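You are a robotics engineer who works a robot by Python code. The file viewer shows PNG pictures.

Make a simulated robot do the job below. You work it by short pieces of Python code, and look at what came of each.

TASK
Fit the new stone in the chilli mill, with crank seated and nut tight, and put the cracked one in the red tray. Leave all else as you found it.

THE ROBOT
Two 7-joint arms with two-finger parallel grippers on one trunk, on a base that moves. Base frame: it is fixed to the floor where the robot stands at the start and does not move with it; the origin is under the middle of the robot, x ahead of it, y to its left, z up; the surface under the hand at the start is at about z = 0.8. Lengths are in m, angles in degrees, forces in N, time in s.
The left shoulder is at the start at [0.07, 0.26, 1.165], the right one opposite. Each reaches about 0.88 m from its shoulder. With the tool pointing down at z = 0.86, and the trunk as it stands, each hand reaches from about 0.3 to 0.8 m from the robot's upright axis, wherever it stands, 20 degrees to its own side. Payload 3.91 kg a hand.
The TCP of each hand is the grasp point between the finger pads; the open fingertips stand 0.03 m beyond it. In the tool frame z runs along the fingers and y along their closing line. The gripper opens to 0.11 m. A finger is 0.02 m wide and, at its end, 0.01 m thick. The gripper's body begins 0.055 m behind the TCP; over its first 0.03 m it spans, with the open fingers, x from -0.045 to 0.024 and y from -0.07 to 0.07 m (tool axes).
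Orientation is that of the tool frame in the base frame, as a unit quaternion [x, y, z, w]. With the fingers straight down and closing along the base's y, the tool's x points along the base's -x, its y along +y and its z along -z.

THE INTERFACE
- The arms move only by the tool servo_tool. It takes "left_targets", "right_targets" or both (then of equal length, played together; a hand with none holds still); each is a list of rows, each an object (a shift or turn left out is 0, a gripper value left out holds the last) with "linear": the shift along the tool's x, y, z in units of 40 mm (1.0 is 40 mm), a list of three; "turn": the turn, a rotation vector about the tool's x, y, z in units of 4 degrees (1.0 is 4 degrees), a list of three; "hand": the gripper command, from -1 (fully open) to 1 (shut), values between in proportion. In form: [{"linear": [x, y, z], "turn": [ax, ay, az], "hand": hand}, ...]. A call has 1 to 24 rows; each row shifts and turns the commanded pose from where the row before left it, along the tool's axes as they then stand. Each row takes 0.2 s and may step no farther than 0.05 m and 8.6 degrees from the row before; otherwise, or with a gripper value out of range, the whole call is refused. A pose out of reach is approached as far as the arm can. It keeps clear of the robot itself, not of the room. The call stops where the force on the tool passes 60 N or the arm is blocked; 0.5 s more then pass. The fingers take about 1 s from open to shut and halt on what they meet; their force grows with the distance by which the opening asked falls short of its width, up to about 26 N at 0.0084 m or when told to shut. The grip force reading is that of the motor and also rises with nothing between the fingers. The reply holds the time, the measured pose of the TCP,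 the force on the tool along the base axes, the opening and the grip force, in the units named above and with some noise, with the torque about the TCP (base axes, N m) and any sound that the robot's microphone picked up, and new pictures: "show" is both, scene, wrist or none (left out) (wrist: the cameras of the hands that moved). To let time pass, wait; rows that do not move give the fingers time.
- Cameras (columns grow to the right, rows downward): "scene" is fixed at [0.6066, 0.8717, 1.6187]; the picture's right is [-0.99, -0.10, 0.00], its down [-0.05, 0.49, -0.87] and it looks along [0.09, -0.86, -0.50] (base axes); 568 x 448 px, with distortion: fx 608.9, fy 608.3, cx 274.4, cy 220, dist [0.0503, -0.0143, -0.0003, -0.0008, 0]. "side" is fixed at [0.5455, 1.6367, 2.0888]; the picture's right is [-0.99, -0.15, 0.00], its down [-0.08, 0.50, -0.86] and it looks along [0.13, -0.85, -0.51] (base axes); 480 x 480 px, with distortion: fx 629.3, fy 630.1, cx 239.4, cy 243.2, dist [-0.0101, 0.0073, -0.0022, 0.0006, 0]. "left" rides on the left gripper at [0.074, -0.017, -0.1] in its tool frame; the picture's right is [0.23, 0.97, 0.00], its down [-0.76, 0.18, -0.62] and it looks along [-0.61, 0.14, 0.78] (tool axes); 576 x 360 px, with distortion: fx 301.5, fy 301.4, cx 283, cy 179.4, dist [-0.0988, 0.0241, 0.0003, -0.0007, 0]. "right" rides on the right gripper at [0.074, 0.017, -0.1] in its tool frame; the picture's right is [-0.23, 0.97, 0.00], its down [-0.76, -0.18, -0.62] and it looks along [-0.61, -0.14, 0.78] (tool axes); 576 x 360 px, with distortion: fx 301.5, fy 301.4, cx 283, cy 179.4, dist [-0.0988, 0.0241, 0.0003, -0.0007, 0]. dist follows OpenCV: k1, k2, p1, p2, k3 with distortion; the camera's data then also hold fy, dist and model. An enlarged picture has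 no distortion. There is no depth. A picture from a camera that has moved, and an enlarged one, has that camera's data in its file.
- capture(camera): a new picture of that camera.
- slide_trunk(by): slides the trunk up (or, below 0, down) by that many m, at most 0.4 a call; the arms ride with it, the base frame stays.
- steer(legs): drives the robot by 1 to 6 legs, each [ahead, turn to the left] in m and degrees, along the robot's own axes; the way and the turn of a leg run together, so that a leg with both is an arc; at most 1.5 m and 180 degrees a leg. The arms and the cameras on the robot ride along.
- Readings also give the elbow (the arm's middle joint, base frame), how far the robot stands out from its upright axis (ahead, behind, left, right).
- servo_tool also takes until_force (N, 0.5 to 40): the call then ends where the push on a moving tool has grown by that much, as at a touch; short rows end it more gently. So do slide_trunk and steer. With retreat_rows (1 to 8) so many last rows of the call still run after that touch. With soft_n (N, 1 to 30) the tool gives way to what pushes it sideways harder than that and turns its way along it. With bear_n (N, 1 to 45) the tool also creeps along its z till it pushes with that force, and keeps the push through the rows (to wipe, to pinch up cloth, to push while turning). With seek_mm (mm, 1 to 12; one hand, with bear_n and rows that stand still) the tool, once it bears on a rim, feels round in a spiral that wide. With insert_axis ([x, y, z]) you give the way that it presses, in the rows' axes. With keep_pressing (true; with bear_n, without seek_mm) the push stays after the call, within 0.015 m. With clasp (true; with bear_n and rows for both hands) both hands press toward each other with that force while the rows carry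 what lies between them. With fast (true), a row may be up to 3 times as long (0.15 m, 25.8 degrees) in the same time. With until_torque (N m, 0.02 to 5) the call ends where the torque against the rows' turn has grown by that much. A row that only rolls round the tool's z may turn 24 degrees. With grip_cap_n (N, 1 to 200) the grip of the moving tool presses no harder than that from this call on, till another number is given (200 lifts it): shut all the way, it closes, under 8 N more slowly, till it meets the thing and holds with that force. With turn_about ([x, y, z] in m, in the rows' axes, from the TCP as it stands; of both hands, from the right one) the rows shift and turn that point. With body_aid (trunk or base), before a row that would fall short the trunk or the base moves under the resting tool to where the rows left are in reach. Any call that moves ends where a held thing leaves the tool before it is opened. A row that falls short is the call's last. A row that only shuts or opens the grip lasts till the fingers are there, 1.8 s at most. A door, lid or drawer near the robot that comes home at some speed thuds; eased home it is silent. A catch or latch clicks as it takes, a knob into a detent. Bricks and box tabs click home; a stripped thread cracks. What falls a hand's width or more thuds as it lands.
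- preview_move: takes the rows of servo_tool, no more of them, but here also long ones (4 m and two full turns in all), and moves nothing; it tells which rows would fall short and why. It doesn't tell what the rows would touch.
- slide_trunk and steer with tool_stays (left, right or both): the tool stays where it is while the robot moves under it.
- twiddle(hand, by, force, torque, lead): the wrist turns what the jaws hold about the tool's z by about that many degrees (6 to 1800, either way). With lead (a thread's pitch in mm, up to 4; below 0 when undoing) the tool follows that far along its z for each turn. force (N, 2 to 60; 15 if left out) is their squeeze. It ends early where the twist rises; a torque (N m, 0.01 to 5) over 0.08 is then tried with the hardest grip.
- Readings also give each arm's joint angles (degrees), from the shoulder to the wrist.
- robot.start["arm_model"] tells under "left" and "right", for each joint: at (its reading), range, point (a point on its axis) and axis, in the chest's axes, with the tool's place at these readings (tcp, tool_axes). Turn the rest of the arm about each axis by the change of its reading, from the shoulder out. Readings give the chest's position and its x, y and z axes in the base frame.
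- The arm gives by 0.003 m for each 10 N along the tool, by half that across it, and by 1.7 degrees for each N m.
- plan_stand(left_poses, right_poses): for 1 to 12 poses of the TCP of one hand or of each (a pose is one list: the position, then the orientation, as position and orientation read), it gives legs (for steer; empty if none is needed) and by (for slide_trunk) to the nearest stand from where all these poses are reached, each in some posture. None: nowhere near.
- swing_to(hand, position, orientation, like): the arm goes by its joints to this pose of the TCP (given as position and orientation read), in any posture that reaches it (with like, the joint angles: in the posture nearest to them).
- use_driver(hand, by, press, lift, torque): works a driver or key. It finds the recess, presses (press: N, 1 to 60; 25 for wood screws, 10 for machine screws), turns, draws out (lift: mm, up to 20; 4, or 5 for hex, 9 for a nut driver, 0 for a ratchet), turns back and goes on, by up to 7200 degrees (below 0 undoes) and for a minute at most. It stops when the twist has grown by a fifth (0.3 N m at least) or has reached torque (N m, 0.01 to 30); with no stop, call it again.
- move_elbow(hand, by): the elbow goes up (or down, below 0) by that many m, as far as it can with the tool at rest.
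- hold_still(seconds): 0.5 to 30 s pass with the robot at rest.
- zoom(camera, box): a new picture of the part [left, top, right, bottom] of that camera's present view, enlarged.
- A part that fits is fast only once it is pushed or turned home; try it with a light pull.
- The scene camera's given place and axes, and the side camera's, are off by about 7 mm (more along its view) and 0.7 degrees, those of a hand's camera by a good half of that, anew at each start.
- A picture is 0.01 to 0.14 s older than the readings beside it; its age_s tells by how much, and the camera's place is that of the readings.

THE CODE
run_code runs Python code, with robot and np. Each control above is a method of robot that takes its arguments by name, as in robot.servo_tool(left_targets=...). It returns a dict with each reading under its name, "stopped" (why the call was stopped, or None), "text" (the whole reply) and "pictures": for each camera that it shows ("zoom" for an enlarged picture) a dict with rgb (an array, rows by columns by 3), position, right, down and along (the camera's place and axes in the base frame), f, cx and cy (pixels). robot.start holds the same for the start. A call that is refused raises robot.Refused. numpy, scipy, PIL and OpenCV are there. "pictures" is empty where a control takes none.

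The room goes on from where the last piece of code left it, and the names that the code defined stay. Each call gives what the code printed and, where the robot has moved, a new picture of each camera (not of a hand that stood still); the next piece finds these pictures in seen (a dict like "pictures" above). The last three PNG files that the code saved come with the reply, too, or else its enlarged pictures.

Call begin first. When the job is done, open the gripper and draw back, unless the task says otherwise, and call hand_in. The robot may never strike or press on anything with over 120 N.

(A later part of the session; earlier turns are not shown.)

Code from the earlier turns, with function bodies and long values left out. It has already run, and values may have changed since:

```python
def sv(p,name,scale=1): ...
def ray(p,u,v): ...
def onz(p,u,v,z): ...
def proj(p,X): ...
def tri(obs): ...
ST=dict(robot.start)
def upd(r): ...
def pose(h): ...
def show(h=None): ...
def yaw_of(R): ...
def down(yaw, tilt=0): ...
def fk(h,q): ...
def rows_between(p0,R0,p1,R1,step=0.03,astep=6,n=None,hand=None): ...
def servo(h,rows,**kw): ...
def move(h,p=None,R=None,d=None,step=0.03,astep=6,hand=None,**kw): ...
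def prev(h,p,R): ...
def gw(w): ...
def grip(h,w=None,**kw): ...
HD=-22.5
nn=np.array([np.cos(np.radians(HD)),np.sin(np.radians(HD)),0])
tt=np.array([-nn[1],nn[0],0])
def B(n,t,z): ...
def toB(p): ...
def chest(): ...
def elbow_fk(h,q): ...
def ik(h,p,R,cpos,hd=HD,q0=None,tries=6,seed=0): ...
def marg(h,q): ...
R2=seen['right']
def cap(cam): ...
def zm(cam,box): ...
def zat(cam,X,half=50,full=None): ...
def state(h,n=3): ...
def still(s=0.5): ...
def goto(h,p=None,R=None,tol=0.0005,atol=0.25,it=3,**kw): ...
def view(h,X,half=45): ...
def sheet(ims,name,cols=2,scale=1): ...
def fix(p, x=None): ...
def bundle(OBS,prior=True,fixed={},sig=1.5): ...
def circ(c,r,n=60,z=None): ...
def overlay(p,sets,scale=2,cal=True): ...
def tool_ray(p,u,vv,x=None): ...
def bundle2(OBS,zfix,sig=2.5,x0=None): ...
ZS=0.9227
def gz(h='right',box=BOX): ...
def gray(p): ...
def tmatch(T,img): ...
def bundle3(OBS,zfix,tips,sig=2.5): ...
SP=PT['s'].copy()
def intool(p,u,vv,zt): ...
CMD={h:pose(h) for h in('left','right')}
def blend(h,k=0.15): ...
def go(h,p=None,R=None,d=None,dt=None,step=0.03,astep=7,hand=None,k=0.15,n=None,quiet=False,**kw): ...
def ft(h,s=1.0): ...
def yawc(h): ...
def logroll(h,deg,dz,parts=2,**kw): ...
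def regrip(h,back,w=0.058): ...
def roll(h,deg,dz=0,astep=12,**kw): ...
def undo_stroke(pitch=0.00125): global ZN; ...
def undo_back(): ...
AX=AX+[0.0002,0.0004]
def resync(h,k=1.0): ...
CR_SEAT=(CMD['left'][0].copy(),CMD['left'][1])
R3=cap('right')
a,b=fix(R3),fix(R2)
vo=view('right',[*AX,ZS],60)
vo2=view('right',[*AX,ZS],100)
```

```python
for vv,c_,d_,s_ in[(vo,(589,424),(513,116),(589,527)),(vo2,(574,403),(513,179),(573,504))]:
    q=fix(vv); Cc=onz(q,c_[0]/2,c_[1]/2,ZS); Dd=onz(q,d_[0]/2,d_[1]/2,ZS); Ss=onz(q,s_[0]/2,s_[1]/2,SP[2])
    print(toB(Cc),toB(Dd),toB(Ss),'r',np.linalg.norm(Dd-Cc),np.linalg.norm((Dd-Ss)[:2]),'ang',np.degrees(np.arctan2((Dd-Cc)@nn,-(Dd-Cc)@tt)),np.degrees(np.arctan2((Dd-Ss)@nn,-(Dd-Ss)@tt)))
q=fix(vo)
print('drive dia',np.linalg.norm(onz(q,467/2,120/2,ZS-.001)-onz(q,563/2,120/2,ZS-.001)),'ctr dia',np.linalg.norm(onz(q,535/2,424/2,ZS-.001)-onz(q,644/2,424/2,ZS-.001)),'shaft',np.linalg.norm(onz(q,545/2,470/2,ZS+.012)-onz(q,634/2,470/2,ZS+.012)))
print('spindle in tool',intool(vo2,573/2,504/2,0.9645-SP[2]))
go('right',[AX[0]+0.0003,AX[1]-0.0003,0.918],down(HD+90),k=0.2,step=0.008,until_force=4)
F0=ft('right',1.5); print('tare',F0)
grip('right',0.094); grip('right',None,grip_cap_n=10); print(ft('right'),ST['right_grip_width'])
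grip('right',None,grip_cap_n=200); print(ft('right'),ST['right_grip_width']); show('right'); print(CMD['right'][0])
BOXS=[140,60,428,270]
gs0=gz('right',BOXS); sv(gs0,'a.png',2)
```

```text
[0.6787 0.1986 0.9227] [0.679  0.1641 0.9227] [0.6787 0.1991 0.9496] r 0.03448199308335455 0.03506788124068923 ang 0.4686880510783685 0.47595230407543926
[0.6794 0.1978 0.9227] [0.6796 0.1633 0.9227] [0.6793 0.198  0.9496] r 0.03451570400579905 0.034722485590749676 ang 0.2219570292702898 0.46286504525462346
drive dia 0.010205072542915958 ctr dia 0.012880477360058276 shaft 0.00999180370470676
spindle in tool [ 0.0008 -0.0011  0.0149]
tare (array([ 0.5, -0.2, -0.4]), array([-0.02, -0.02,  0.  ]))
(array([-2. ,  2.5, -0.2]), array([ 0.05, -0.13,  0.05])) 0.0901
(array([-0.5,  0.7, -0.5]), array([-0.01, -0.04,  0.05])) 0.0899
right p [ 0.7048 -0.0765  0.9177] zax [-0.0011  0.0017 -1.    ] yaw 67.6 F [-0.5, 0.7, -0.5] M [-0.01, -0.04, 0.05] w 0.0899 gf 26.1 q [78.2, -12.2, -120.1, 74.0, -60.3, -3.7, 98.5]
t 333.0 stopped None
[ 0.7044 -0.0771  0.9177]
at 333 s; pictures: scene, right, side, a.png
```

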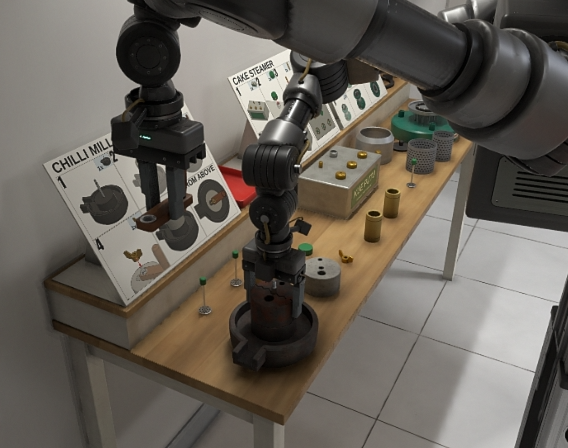

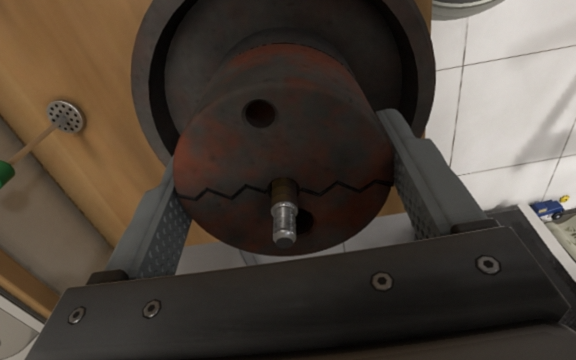

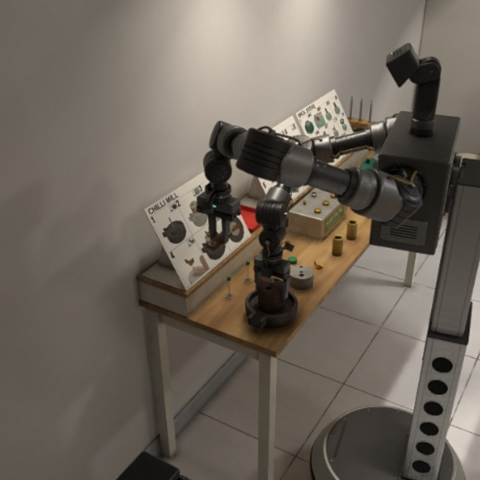

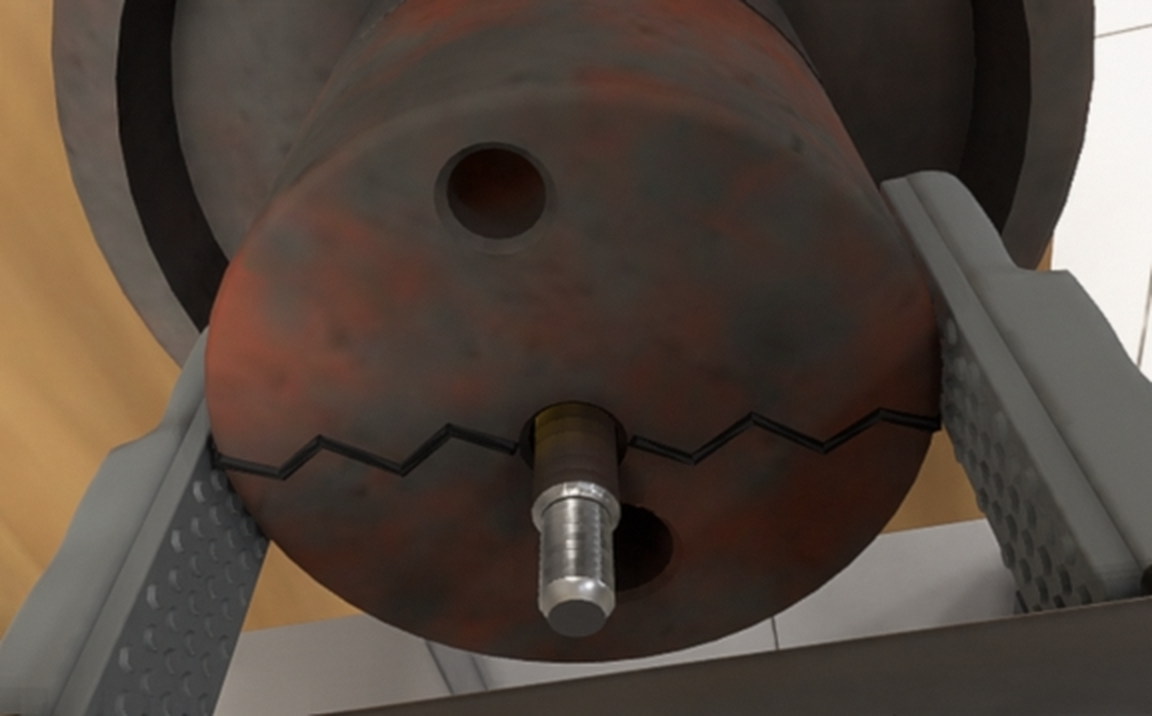

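```python
ST_SEAT=(CMD['right'][0].copy(),CMD['right'][1])
go('right',d=[0,0,0.010],step=0.002,k=0,until_force=18); print(ft('right'),pose('right')[0],ST['right_grip_width'])
gs1=gz('right',BOXS); still(4); gs2=gz('right',BOXS); print(ft('right'))
T=gray(gs0)[55:135,200:300]
print([tmatch(T,gray(g)) for g in(gs0,gs1,gs2)])
sv(zm('scene',[230,255,320,365]),'b.png',1.5)
```

```text
(array([-0.3,  0.1, -8.3]), array([ 0.01, -0.01,  0.02])) [ 0.7048 -0.0768  0.9271] 0.0899
(array([ 1. , -0.2, -7.9]), array([-0.03,  0.03, -0.02]))
[(np.float32(199.99771), np.float32(54.99878), 1.0), (np.float32(199.9278), np.float32(54.95145), 0.9968767166137695), (np.float32(199.93712), np.float32(54.954735), 0.9969738721847534)]
at 342 s; pictures: scene, right, side, b.png
```

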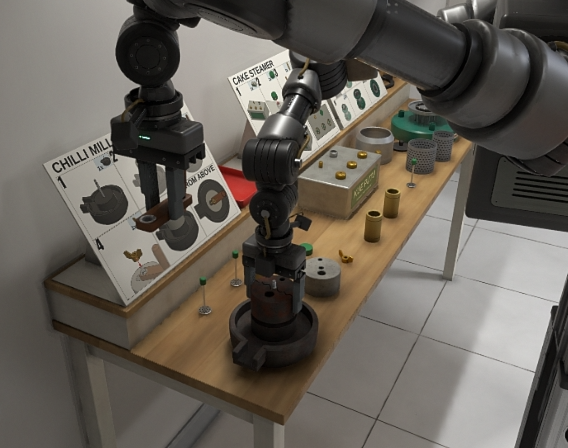

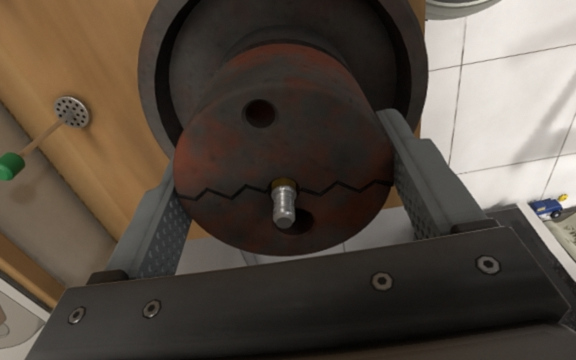

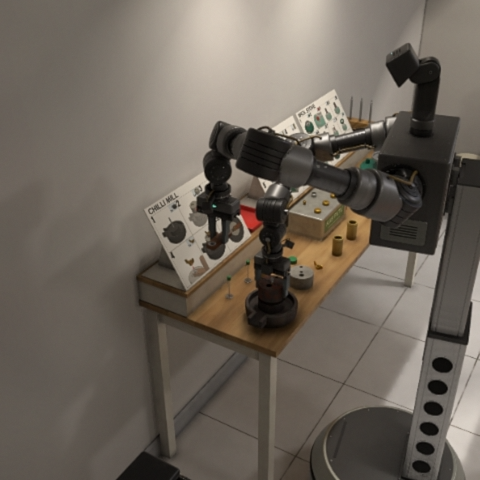

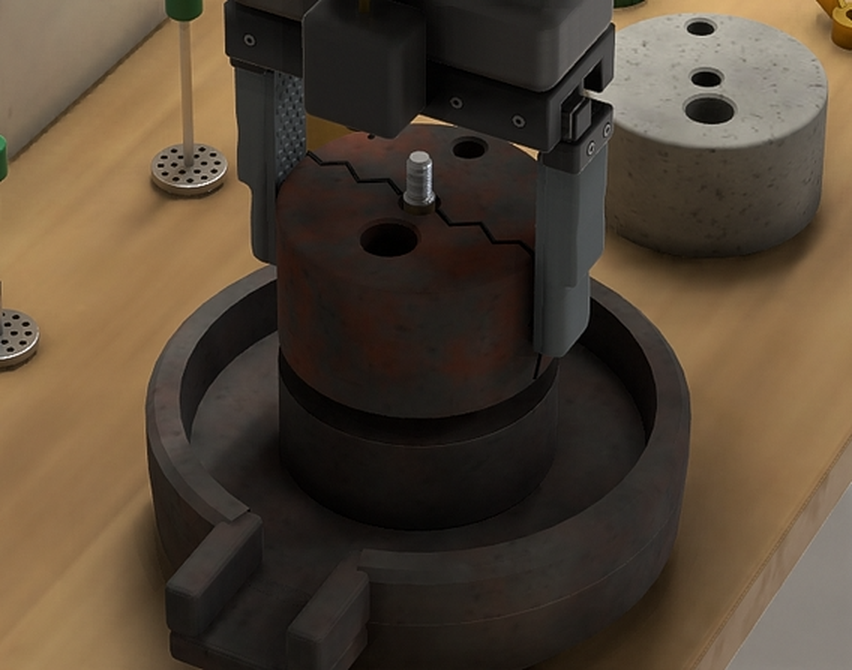

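```python
SLIFT=[]; tot=0.010
for dz in(0.02,0.02,0.02,0.012,0.015):
    r=go('right',d=[0,0,dz],step=0.003,k=0,until_force=6); tot+=dz
    print(round(tot,3),ft('right',.5),pose('right')[0],ST['right_grip_width'])
    SLIFT.append((tot,pose('right'),gz('right',BOXS),zm('scene',[235,240,315,340])))
    if r['stopped']: break
sheet([s[3] for s in SLIFT[-2:]],'b.png',scale=1.3); sv(SLIFT[-1][2],'a.png',1.5)
```

```text
0.03 (array([-0.1, -0.4, -7.1]), array([0.05, 0.03, 0.03])) [ 0.7039 -0.0769  0.9474] 0.0899
0.05 (array([-0.8,  1.4, -7.6]), array([ 0.07,  0.  , -0.01])) [ 0.7038 -0.0768  0.9666] 0.0899
0.07 (array([-0.1,  0.5, -7.7]), array([ 0.  , -0.01,  0.02])) [ 0.7035 -0.075   0.9883] 0.0899
0.082 (array([ 1. , -0.1, -7.6]), array([ 0.  ,  0.04, -0.01])) [ 0.706  -0.0765  1.0005] 0.0899
0.097 (array([-0.4,  0.3, -7.4]), array([-0.03,  0.  , -0.02])) [ 0.7038 -0.077   1.0152] 0.0899
at 355 s; pictures: scene, right, side, b.png, a.png
```

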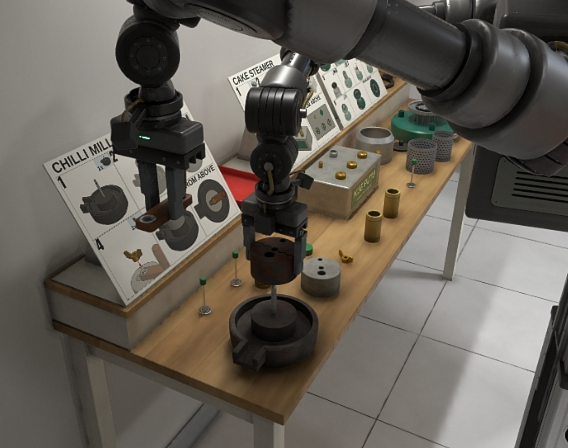

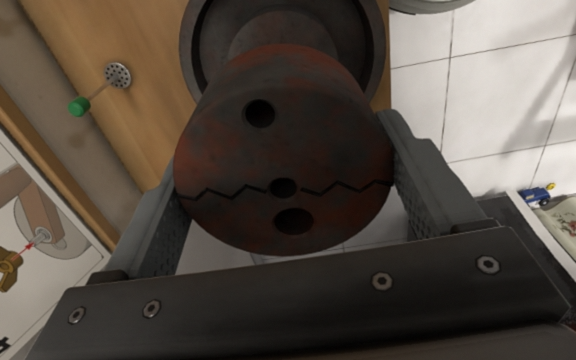

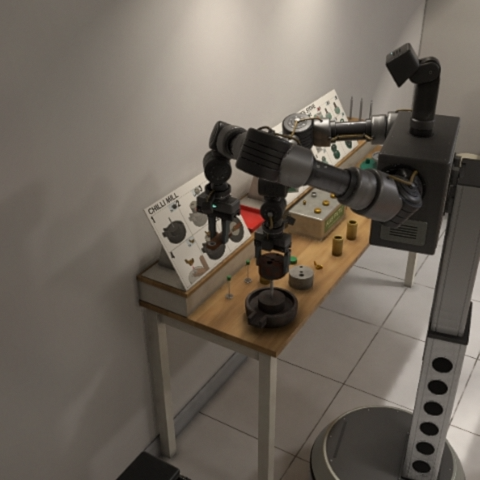

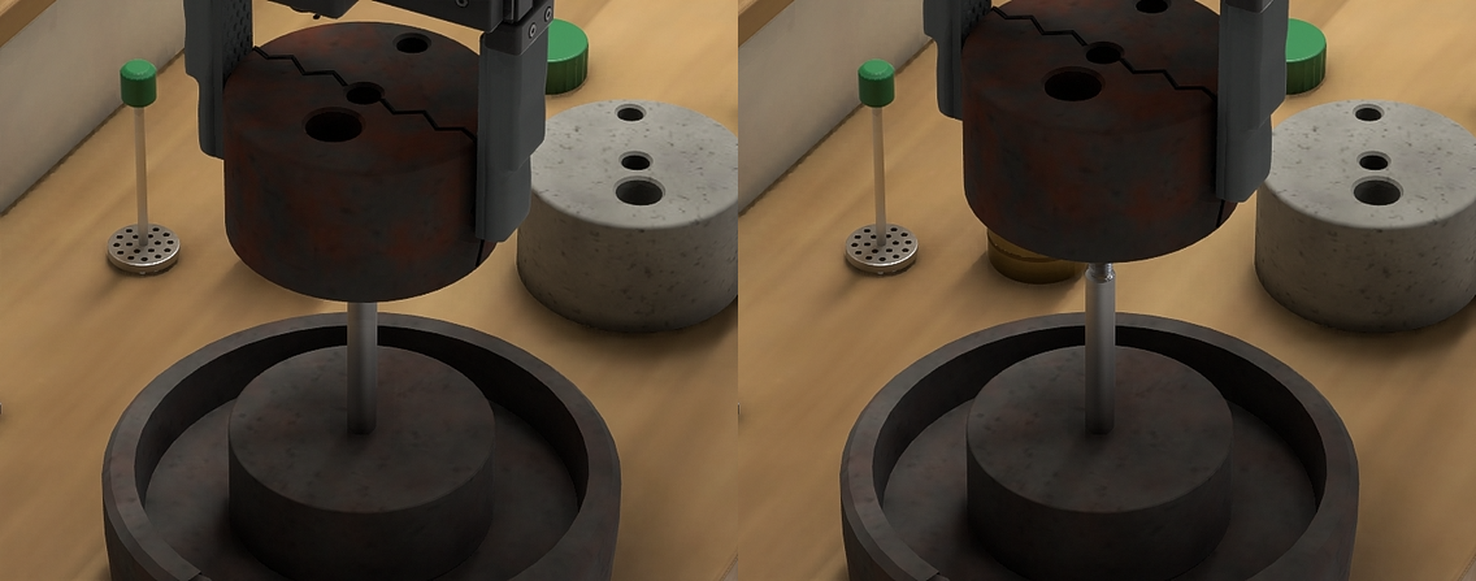

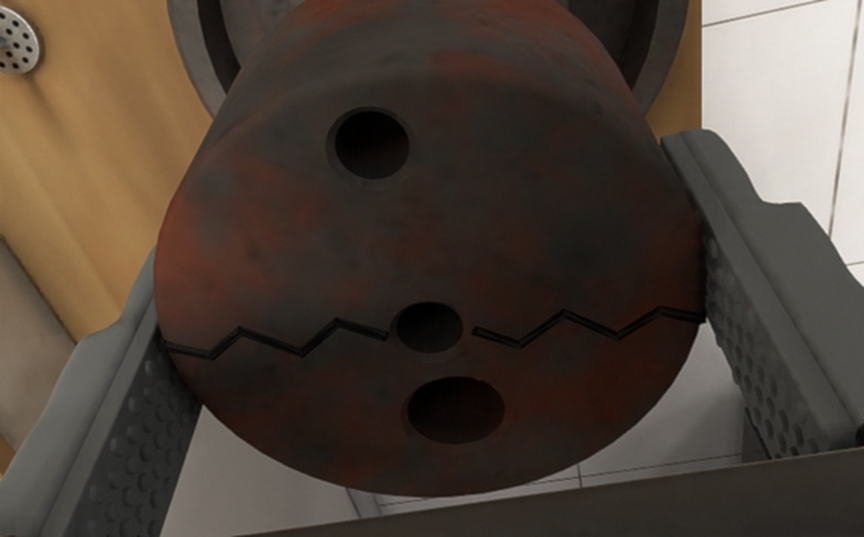

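```python
go('right',d=[0,0,0.025],step=0.012)
go('right',B(0.74,-0.10,1.04),down(HD+70),step=0.02,astep=5)
go('right',B(0.84,-0.170,1.03),down(HD+5),step=0.02,astep=5); show('right')
r=upd(robot.slide_trunk(by=-0.08,tool_stays='both')); print(r['stopped']); still(); show(); print(CMD['right'][0],CMD['left'][0],ST['chest position'])
r=robot.preview_move(right_targets=rows_between(*pose('right'),B(1.0,-0.170,1.0),down(HD+2),n=8)+rows_between(B(1.0,-0.170,1.0),down(HD+2),B(1.0,-0.170,0.935),down(HD+2),n=4)); print(r['text'])
```

```text
right p [ 0.7108 -0.4767  1.0298] zax [ 0.0003  0.002  -1.    ] yaw -17.6 F [0.6, -0.7, -8.3] M [0.01, 0.01, 0.02] w 0.0899 gf 25.0 q [90.0, 41.1, -111.2, 90.8, -68.8, -0.2, 144.9]
t 364.8 stopped None
None
left p [0.8285 0.1642 1.2497] zax [-0.0017 -0.0011 -1.    ] yaw -111.4 F [0.0, 0.2, -0.7] M [0.0, 0.01, 0.01] w 0.0273 gf 24.1 q [132.9, 35.2, -121.8, 100.1, -79.8, 32.6, 48.8]
right p [ 0.7109 -0.4787  1.0286] zax [ 0.0023  0.0017 -1.    ] yaw -17.6 F [-0.1, -0.1, -8.0] M [0.02, -0.02, 0.01] w 0.0899 gf 25.8 q [98.7, 42.6, -109.0, 95.5, -76.3, 5.1, 147.7]
t 367.2 stopped None
[ 0.711  -0.4782  1.03  ] [0.8266 0.1663 1.2497] [0.259, -0.0295, 1.3131]
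every row is in reach
at 367 s; pictures: scene, right, side
```

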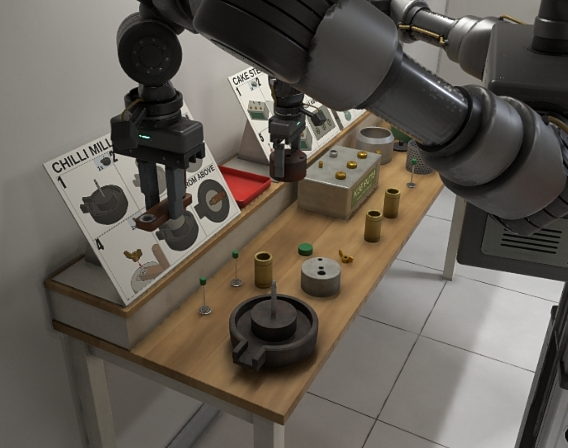

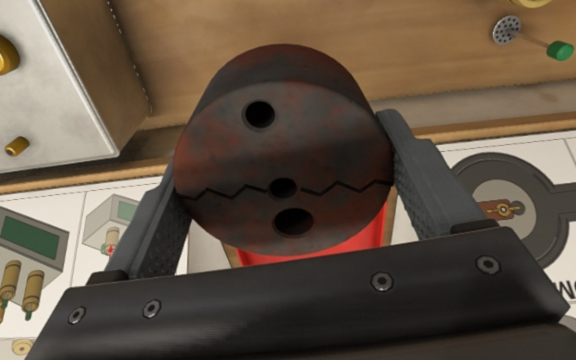

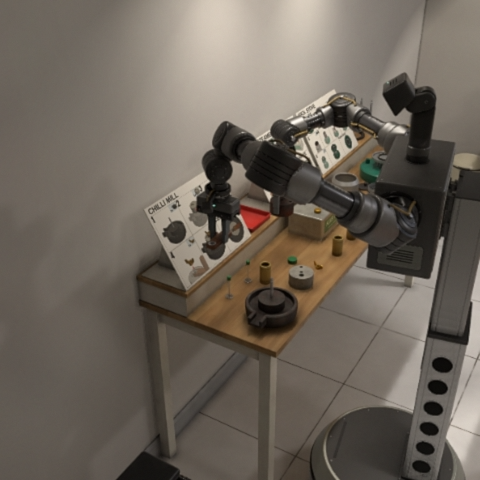

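```python
blend('right',0.5); blend('left',0.5)
r=go('right',B(0.93,-0.170,1.01),down(HD+2),step=0.005,until_force=5)
if not r['stopped']: r=go('right',B(0.997,-0.170,1.0),down(HD+2),step=0.005,until_force=5)
show('right')
sv(zm('scene',[185,70,325,220]),'a.png',2); sv(zm('side',[215,130,315,240]),'b.png',1.5)
```

```text
right p [ 0.8548 -0.5389  1.0011] zax [ 0.0023  0.0016 -1.    ] yaw -20.4 F [-0.9, -0.3, -6.8] M [0.0, -0.01, 0.02] w 0.0899 gf 25.6 q [91.8, 13.4, -134.6, 26.9, -67.9, 39.4, 119.0]
t 376.3 stopped None
at 376 s; pictures: scene, right, side, a.png, b.png
```

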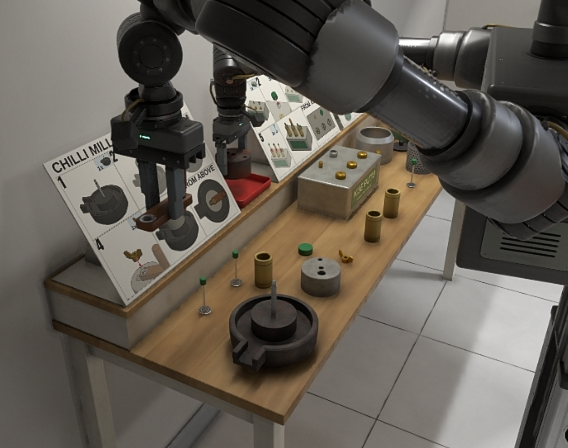

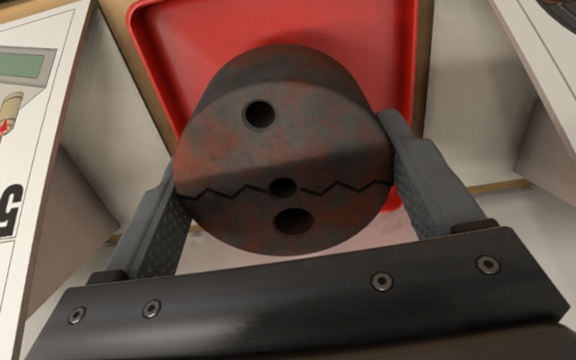

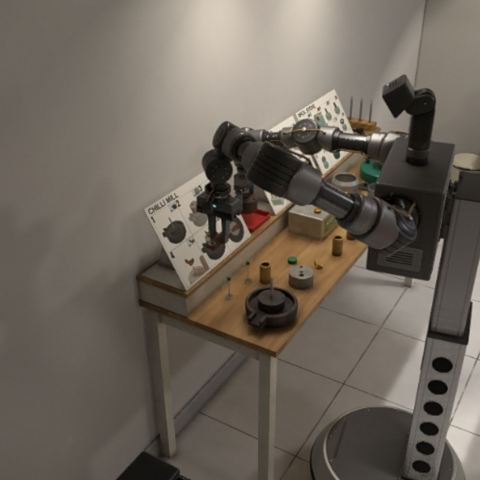

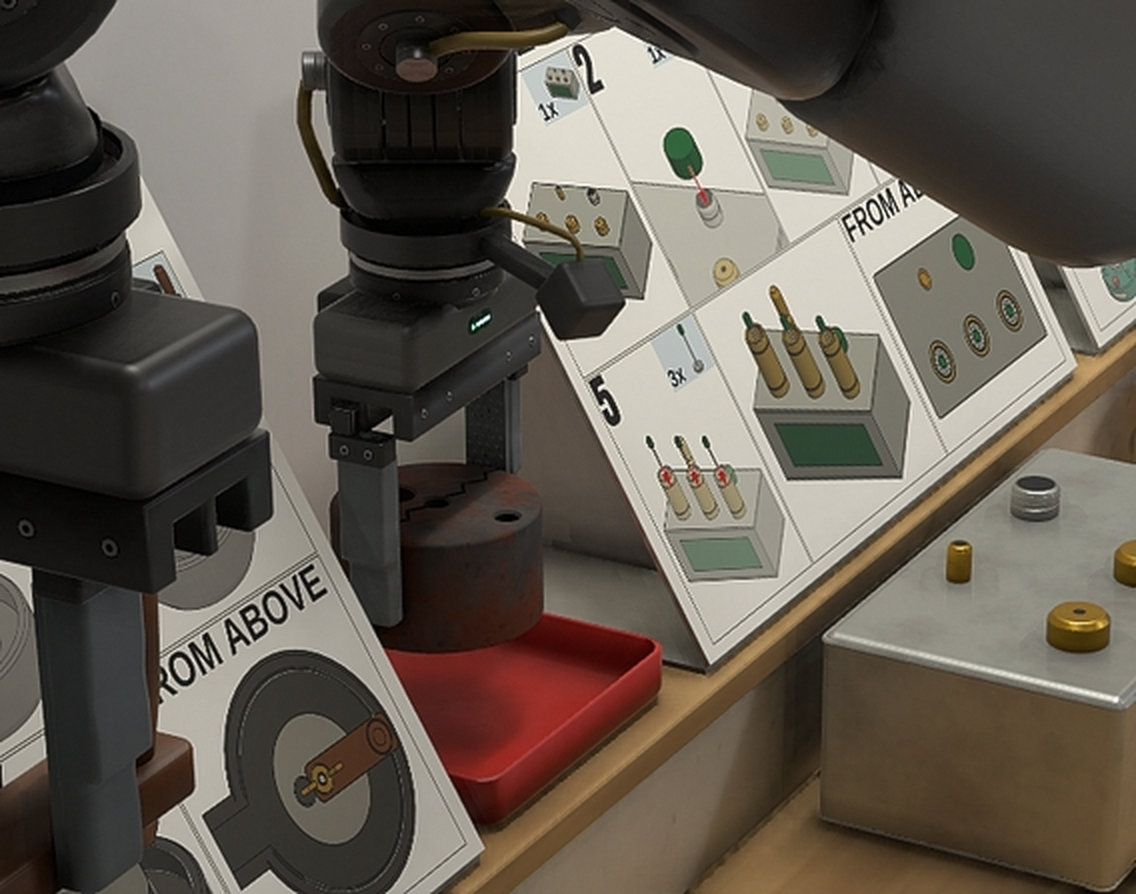

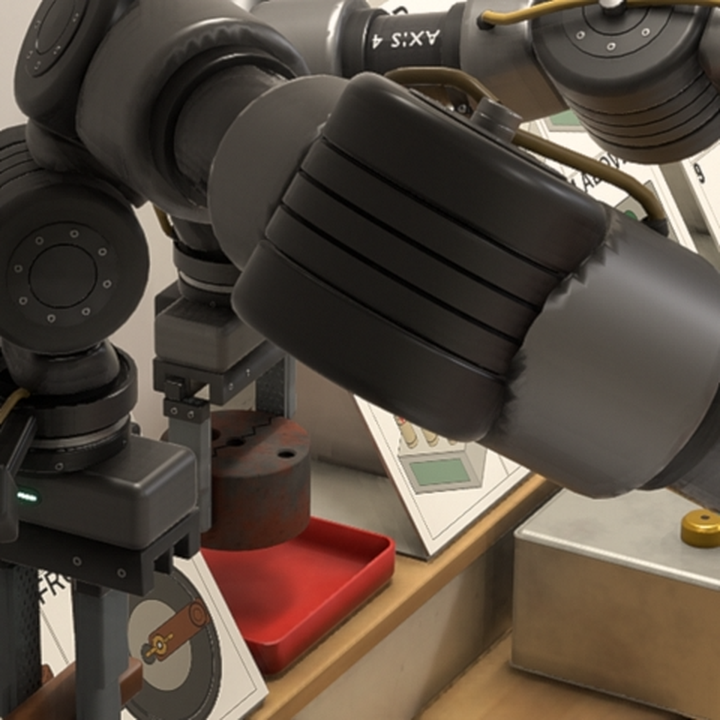

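```python
q=fix(dict(seen['right'],h='right'))
for uv in[(128,18),(150,65),(417,20),(412,100)]: print(toB(onz(q,*uv,0.917)))
print(toB(pose('right')[0]))
r=go('right',B(0.997,-0.169,0.960),down(HD+1),step=0.004,until_force=4,k=0.1); show('right')
if not r['stopped']: r=go('right',d=[0,0,-0.032],step=0.0015,until_force=6,k=0)
print(ft('right')); show('right')
sv(zm('scene',[200,130,290,220]),'a.png',2)
```

```text
[ 0.9279 -0.2453  0.917 ]
[ 0.9553 -0.2445  0.917 ]
[ 0.9605 -0.0875  0.917 ]
[ 1.0089 -0.0885  0.917 ]
[ 0.996  -0.1708  1.0011]
right p [ 0.8544 -0.5368  0.9574] zax [ 0.0004  0.002  -1.    ] yaw -21.4 F [0.5, -0.6, -7.2] M [0.0, -0.01, -0.02] w 0.0899 gf 25.4 q [86.7, 11.4, -138.7, 22.2, -62.4, 43.0, 122.5]
t 379.4 stopped None
STOP stopped in row 10 (right hand): the force on the tool changed by as much as was asked; the commanded pose now lies on the row's line, as far along as the tool got []
(array([ 1. , -0.2, -6.3]), array([-0.06, -0.1 ,  0.04]))
right p [ 0.8555 -0.5373  0.9496] zax [ 0.002  -0.0004 -1.    ] yaw -21.4 F [1.0, -0.2, -6.3] M [-0.06, -0.1, 0.04] w 0.0899 gf 26.2 q [85.7, 10.9, -140.1, 21.3, -60.6, 44.0, 123.6]
t 383.5 stopped None
at 383 s; pictures: scene, right, side, a.png
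```

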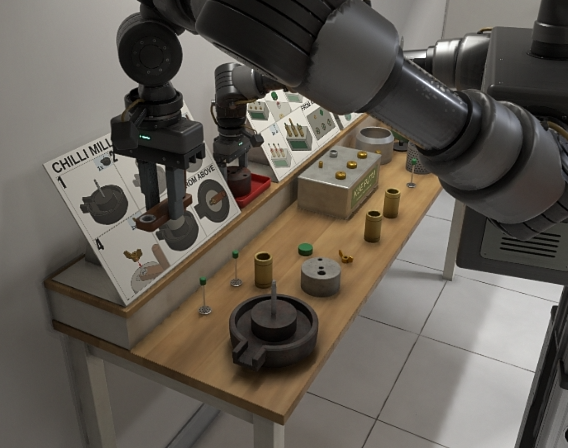

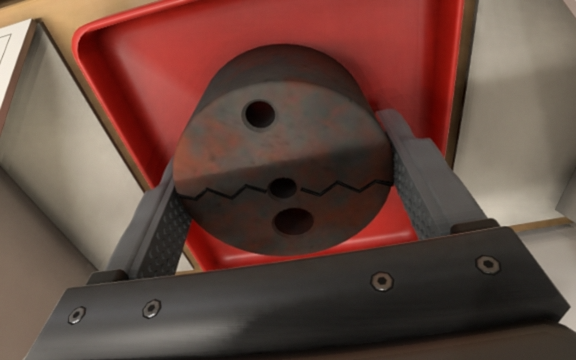

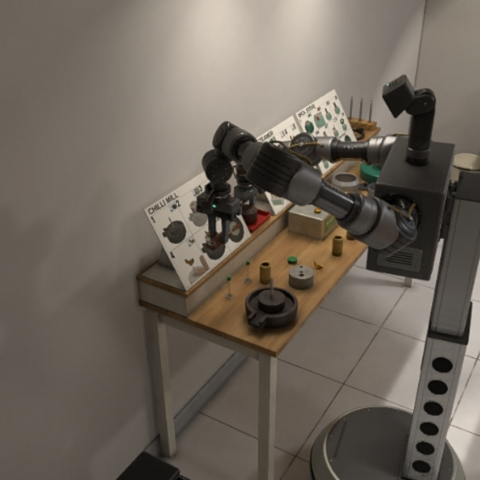

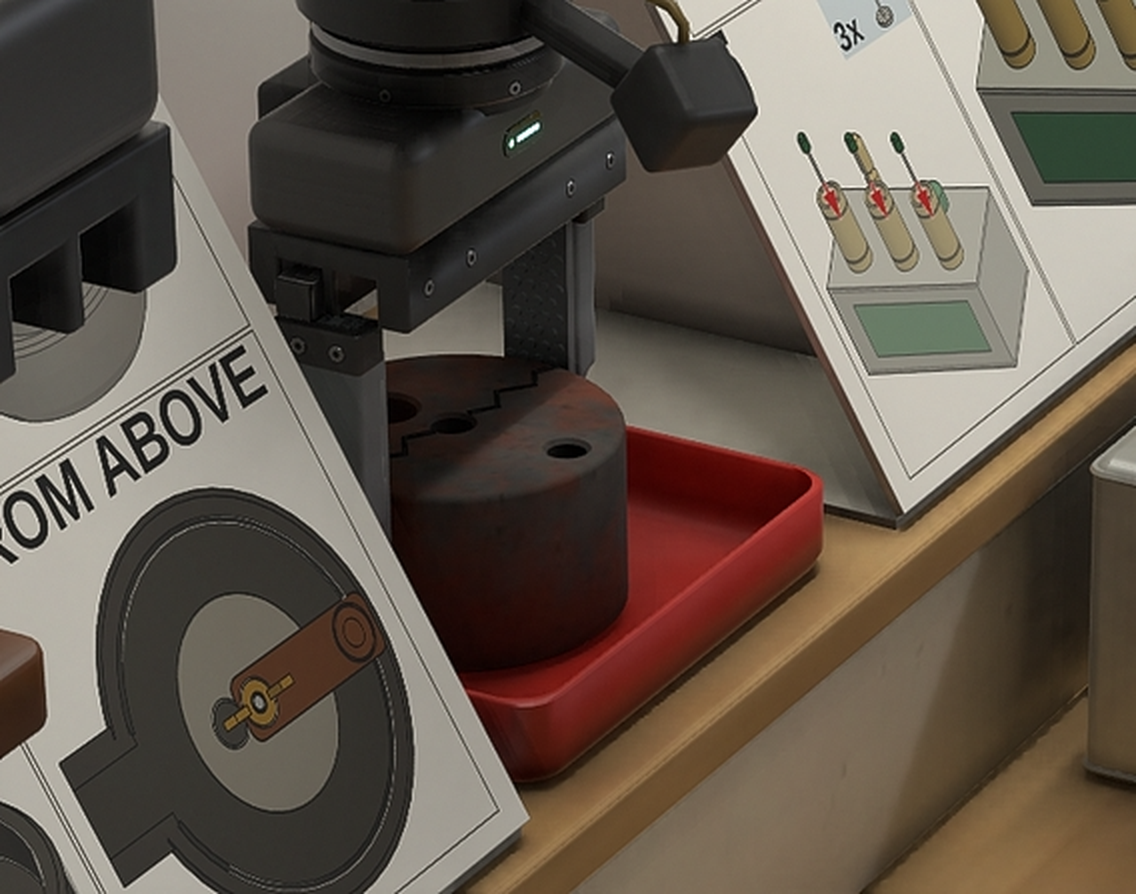

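```python
go('right',d=[0,0,-0.002],step=0.001,k=0); print(ft('right'))
if ST['right_ft_force'][2]>-4.5:
    grip('right',0.104); print(ft('right')); blend('right',0.7)
    r=go('right',d=[0,0,0.06],step=0.005,until_force=4)
    if not r['stopped']:
        r=go('right',B(0.84,-0.170,1.04),down(HD+5),step=0.015)
show('right')
sv(zm('scene',[200,130,290,220]),'a.png',1.5)
```

```text
(array([ 1.7, -0.4, -2.4]), array([-0.1 , -0.04,  0.  ]))
(array([ 0. , -0.4,  1.2]), array([0.03, 0.02, 0.02]))
right p [ 0.7114 -0.4792  1.037 ] zax [ 0.002  -0.0003 -1.    ] yaw -17.5 F [-0.2, -1.3, -0.2] M [0.0, 0.01, 0.01] w 0.1038 gf 0.1 q [102.4, 42.1, -113.3, 95.9, -74.1, 7.5, 148.2]
t 395.1 stopped None
at 395 s; pictures: scene, right, side, a.png
```

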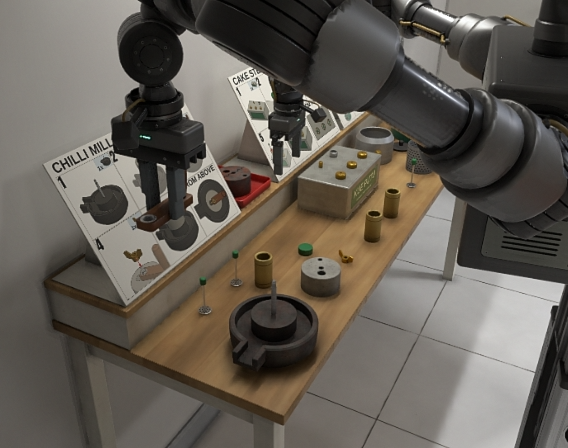

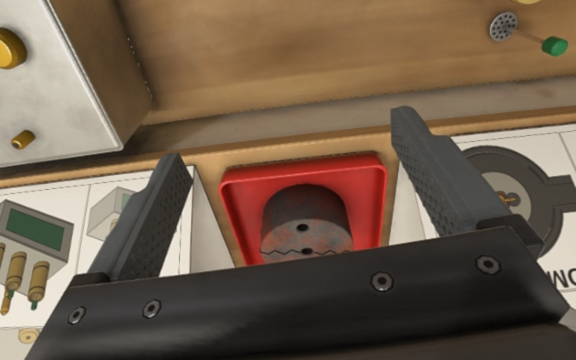

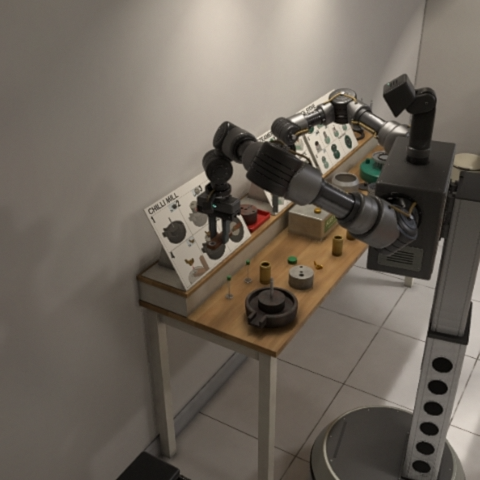

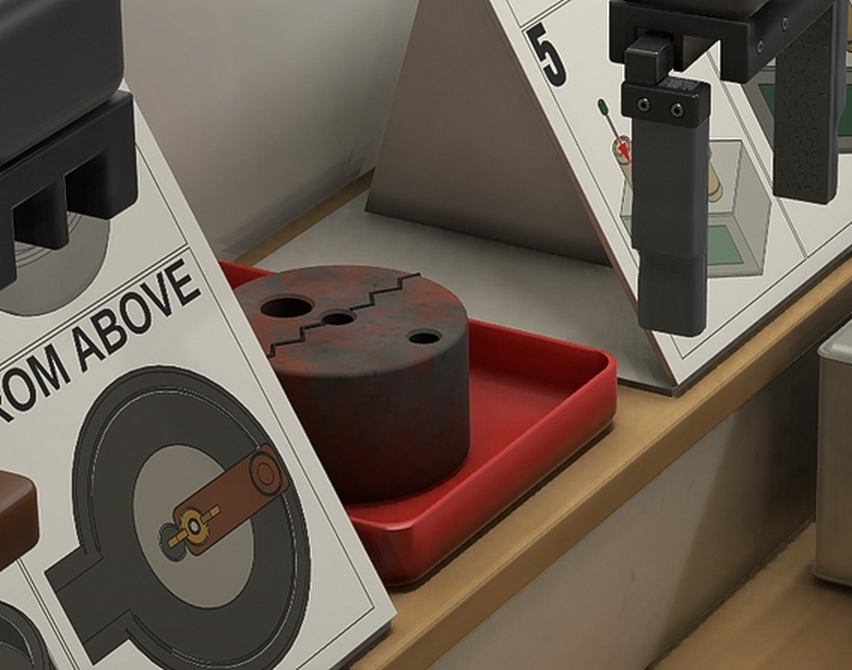

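```python
go('right',B(0.74,-0.10,1.04),down(HD+70),step=0.02,hand=-1)
r=upd(robot.slide_trunk(by=0.08,tool_stays='both')); still(); blend('right',0.5); blend('left',0.5); print(ST['chest position'])
NSc=B(0.6782,-0.0238,0.851)
VN=[]
for z,y in[(0.97,208),(0.97,118),(0.90,118)]:
    go('right',[NSc[0],NSc[1],z],down(HD+y),k=0.3,astep=8,step=0.02); show('right')
    VN.append(view('right',NSc,60 if z>.95 else 90))
sv(VN[0],'a.png',2); sv(VN[1],'b.png',2); sv(VN[2],'c.png',2)
```

```text
[0.2566, -0.0281, 1.3854]
right p [ 0.6157 -0.2815  0.9692] zax [-0.002  -0.0001 -1.    ] yaw -174.5 F [-0.4, 0.2, 0.4] M [0.02, -0.05, -0.02] w 0.1097 gf 0.2 q [88.6, 20.0, -124.8, 115.4, -58.0, -15.6, -16.4]
t 404.9 stopped None
right p [ 0.6161 -0.2814  0.9692] zax [-0.003   0.0027 -1.    ] yaw 95.7 F [0.7, -0.1, 0.6] M [0.01, -0.08, 0.01] w 0.1097 gf 0.0 q [84.0, 22.7, -117.2, 114.8, -64.8, -16.9, 71.5]
t 408.2 stopped None
right p [ 0.6184 -0.2812  0.8988] zax [-0.003   0.0027 -1.    ] yaw 95.8 F [-0.4, -1.1, 0.2] M [0.0, -0.02, 0.02] w 0.1097 gf 0.1 q [76.4, 21.3, -120.3, 105.2, -58.4, -20.9, 63.3]
t 410.0 stopped None
at 410 s; pictures: scene, right, side, a.png, b.png, c.png
```

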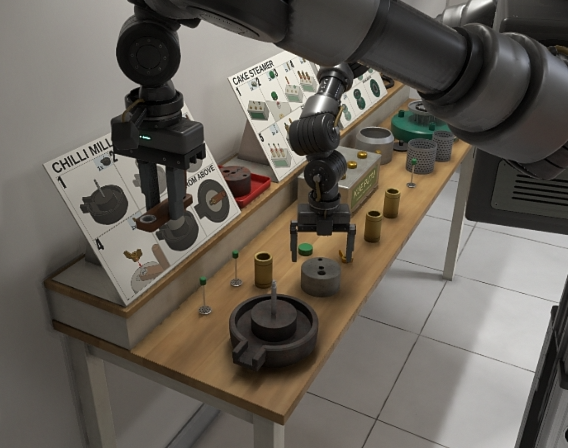

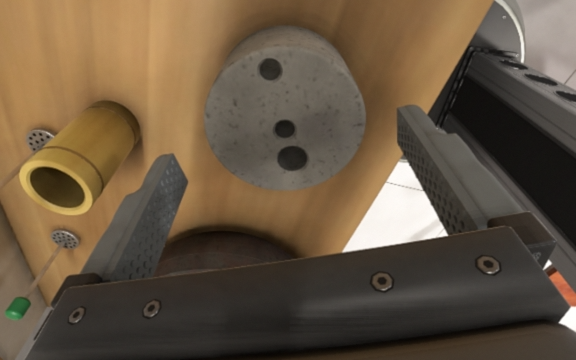

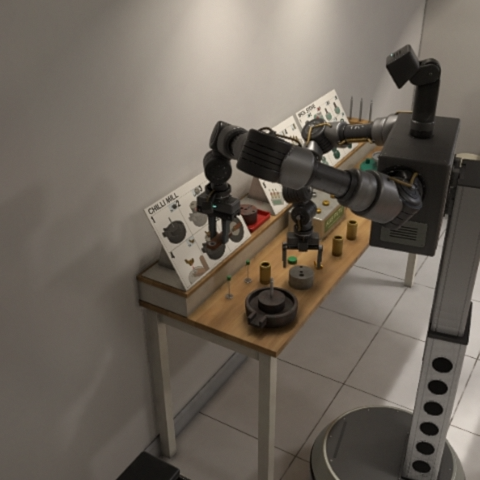

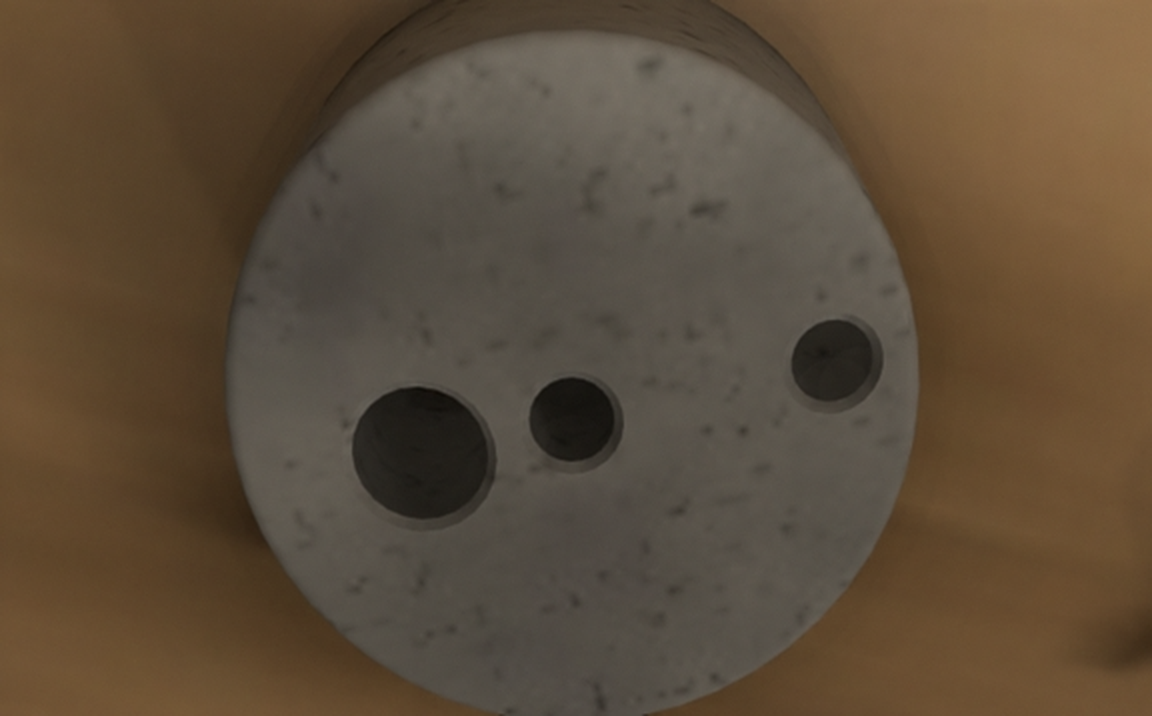

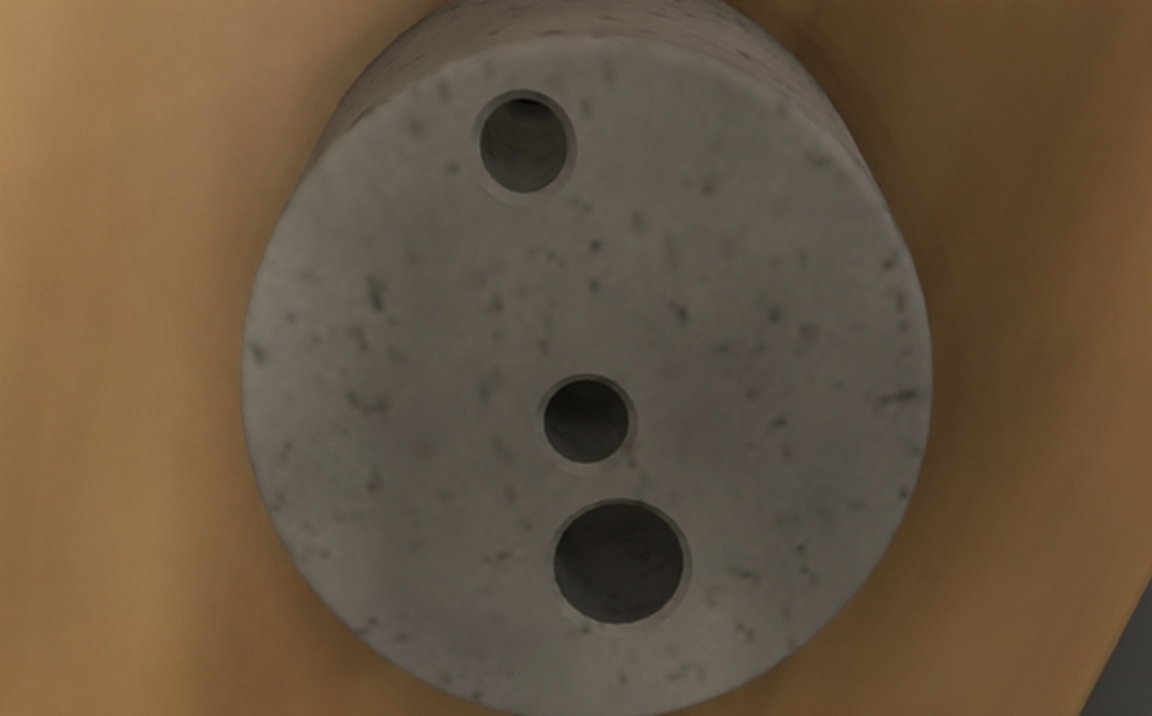

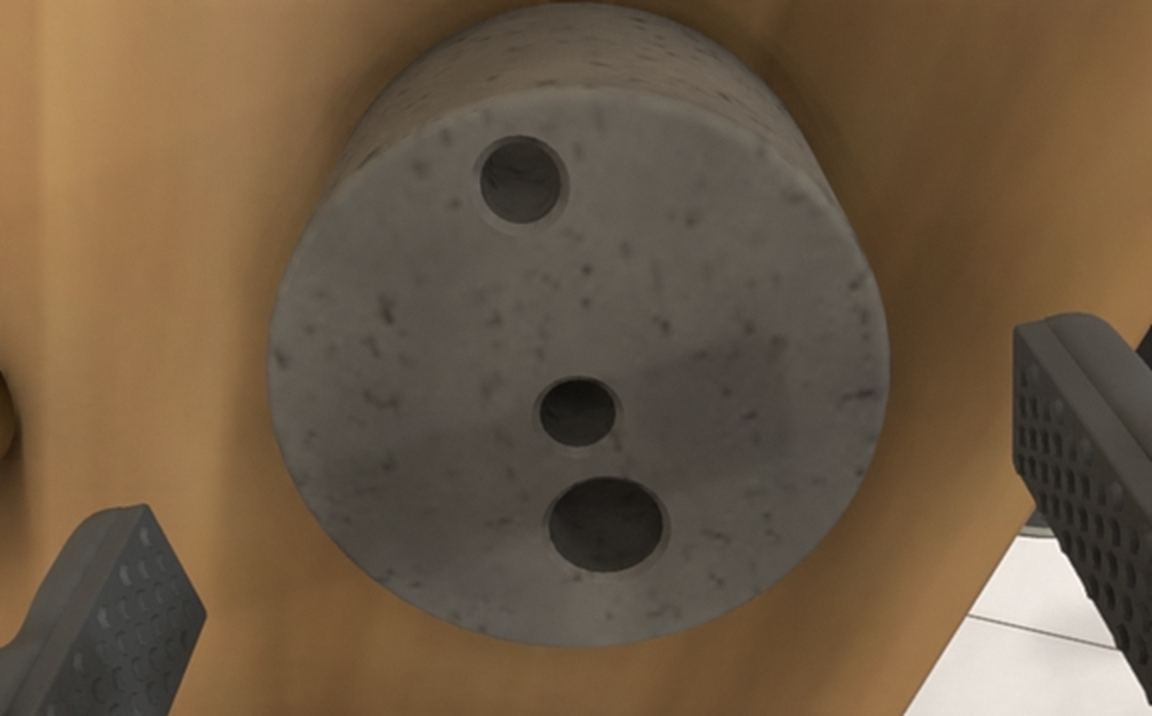

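```python
cs=[(572.5,423),(586,424),(577,416)]; ds=[(833,363),(524,147),(521,185)]
Xc,e=tri([(fix(v_),u/2-.25,w/2-.25) for v_,(u,w) in zip(VN,cs)]); Xd,e2=tri([(fix(v_),u/2-.25,w/2-.25) for v_,(u,w) in zip(VN,ds)])
print(Xc,e,Xd,e2)
angs=[]
for v_,c_,d_ in zip(VN,cs,ds):
    q=fix(v_); Cc=onz(q,c_[0]/2-.25,c_[1]/2-.25,0.851); Dd=onz(q,d_[0]/2-.25,d_[1]/2-.25,0.851)
    angs.append(np.degrees(np.arctan2((Dd-Cc)@nn,-(Dd-Cc)@tt))); print(Cc,np.linalg.norm(Dd-Cc),angs[-1])
print('old in tool',intool(gs0,573/2,436/2,-0.005),intool(gs0,494/2,192/2,-0.005))
YN=90+np.mean(angs[1:])-0.4
r=go('right',[Xc[0],Xc[1],0.846],down(HD+YN),k=0.2,step=0.008,until_force=4); show('right')
g=gz('right',BOXS); sv(g,'a.png',2); sv(gs0,'b.png',2)
```

```text
[ 0.617  -0.2807  0.8508] [0.0001 0.0003 0.0002] [ 0.62   -0.3142  0.8507] [0.0004 0.0003 0.0003]
[ 0.6172 -0.2808  0.851 ] 0.03378356066067679 27.87070744191669
[ 0.6168 -0.2807  0.851 ] 0.03373837093010054 27.476811257350704
[ 0.6172 -0.2807  0.851 ] 0.03334339840807579 27.219019347643165
old in tool [ 0.0023  0.0013 -0.005 ] [ 0.0354  0.0008 -0.005 ]
right p [ 0.6162 -0.2791  0.8452] zax [ 0.0072 -0.004  -1.    ] yaw 94.3 F [-1.2, 0.2, -0.1] M [-0.01, 0.0, 0.0] w 0.1097 gf 0.0 q [70.0, 19.7, -121.3, 96.7, -53.8, -23.3, 58.3]
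t 413.1 stopped None
at 413 s; pictures: scene, right, side, a.png, b.png
```

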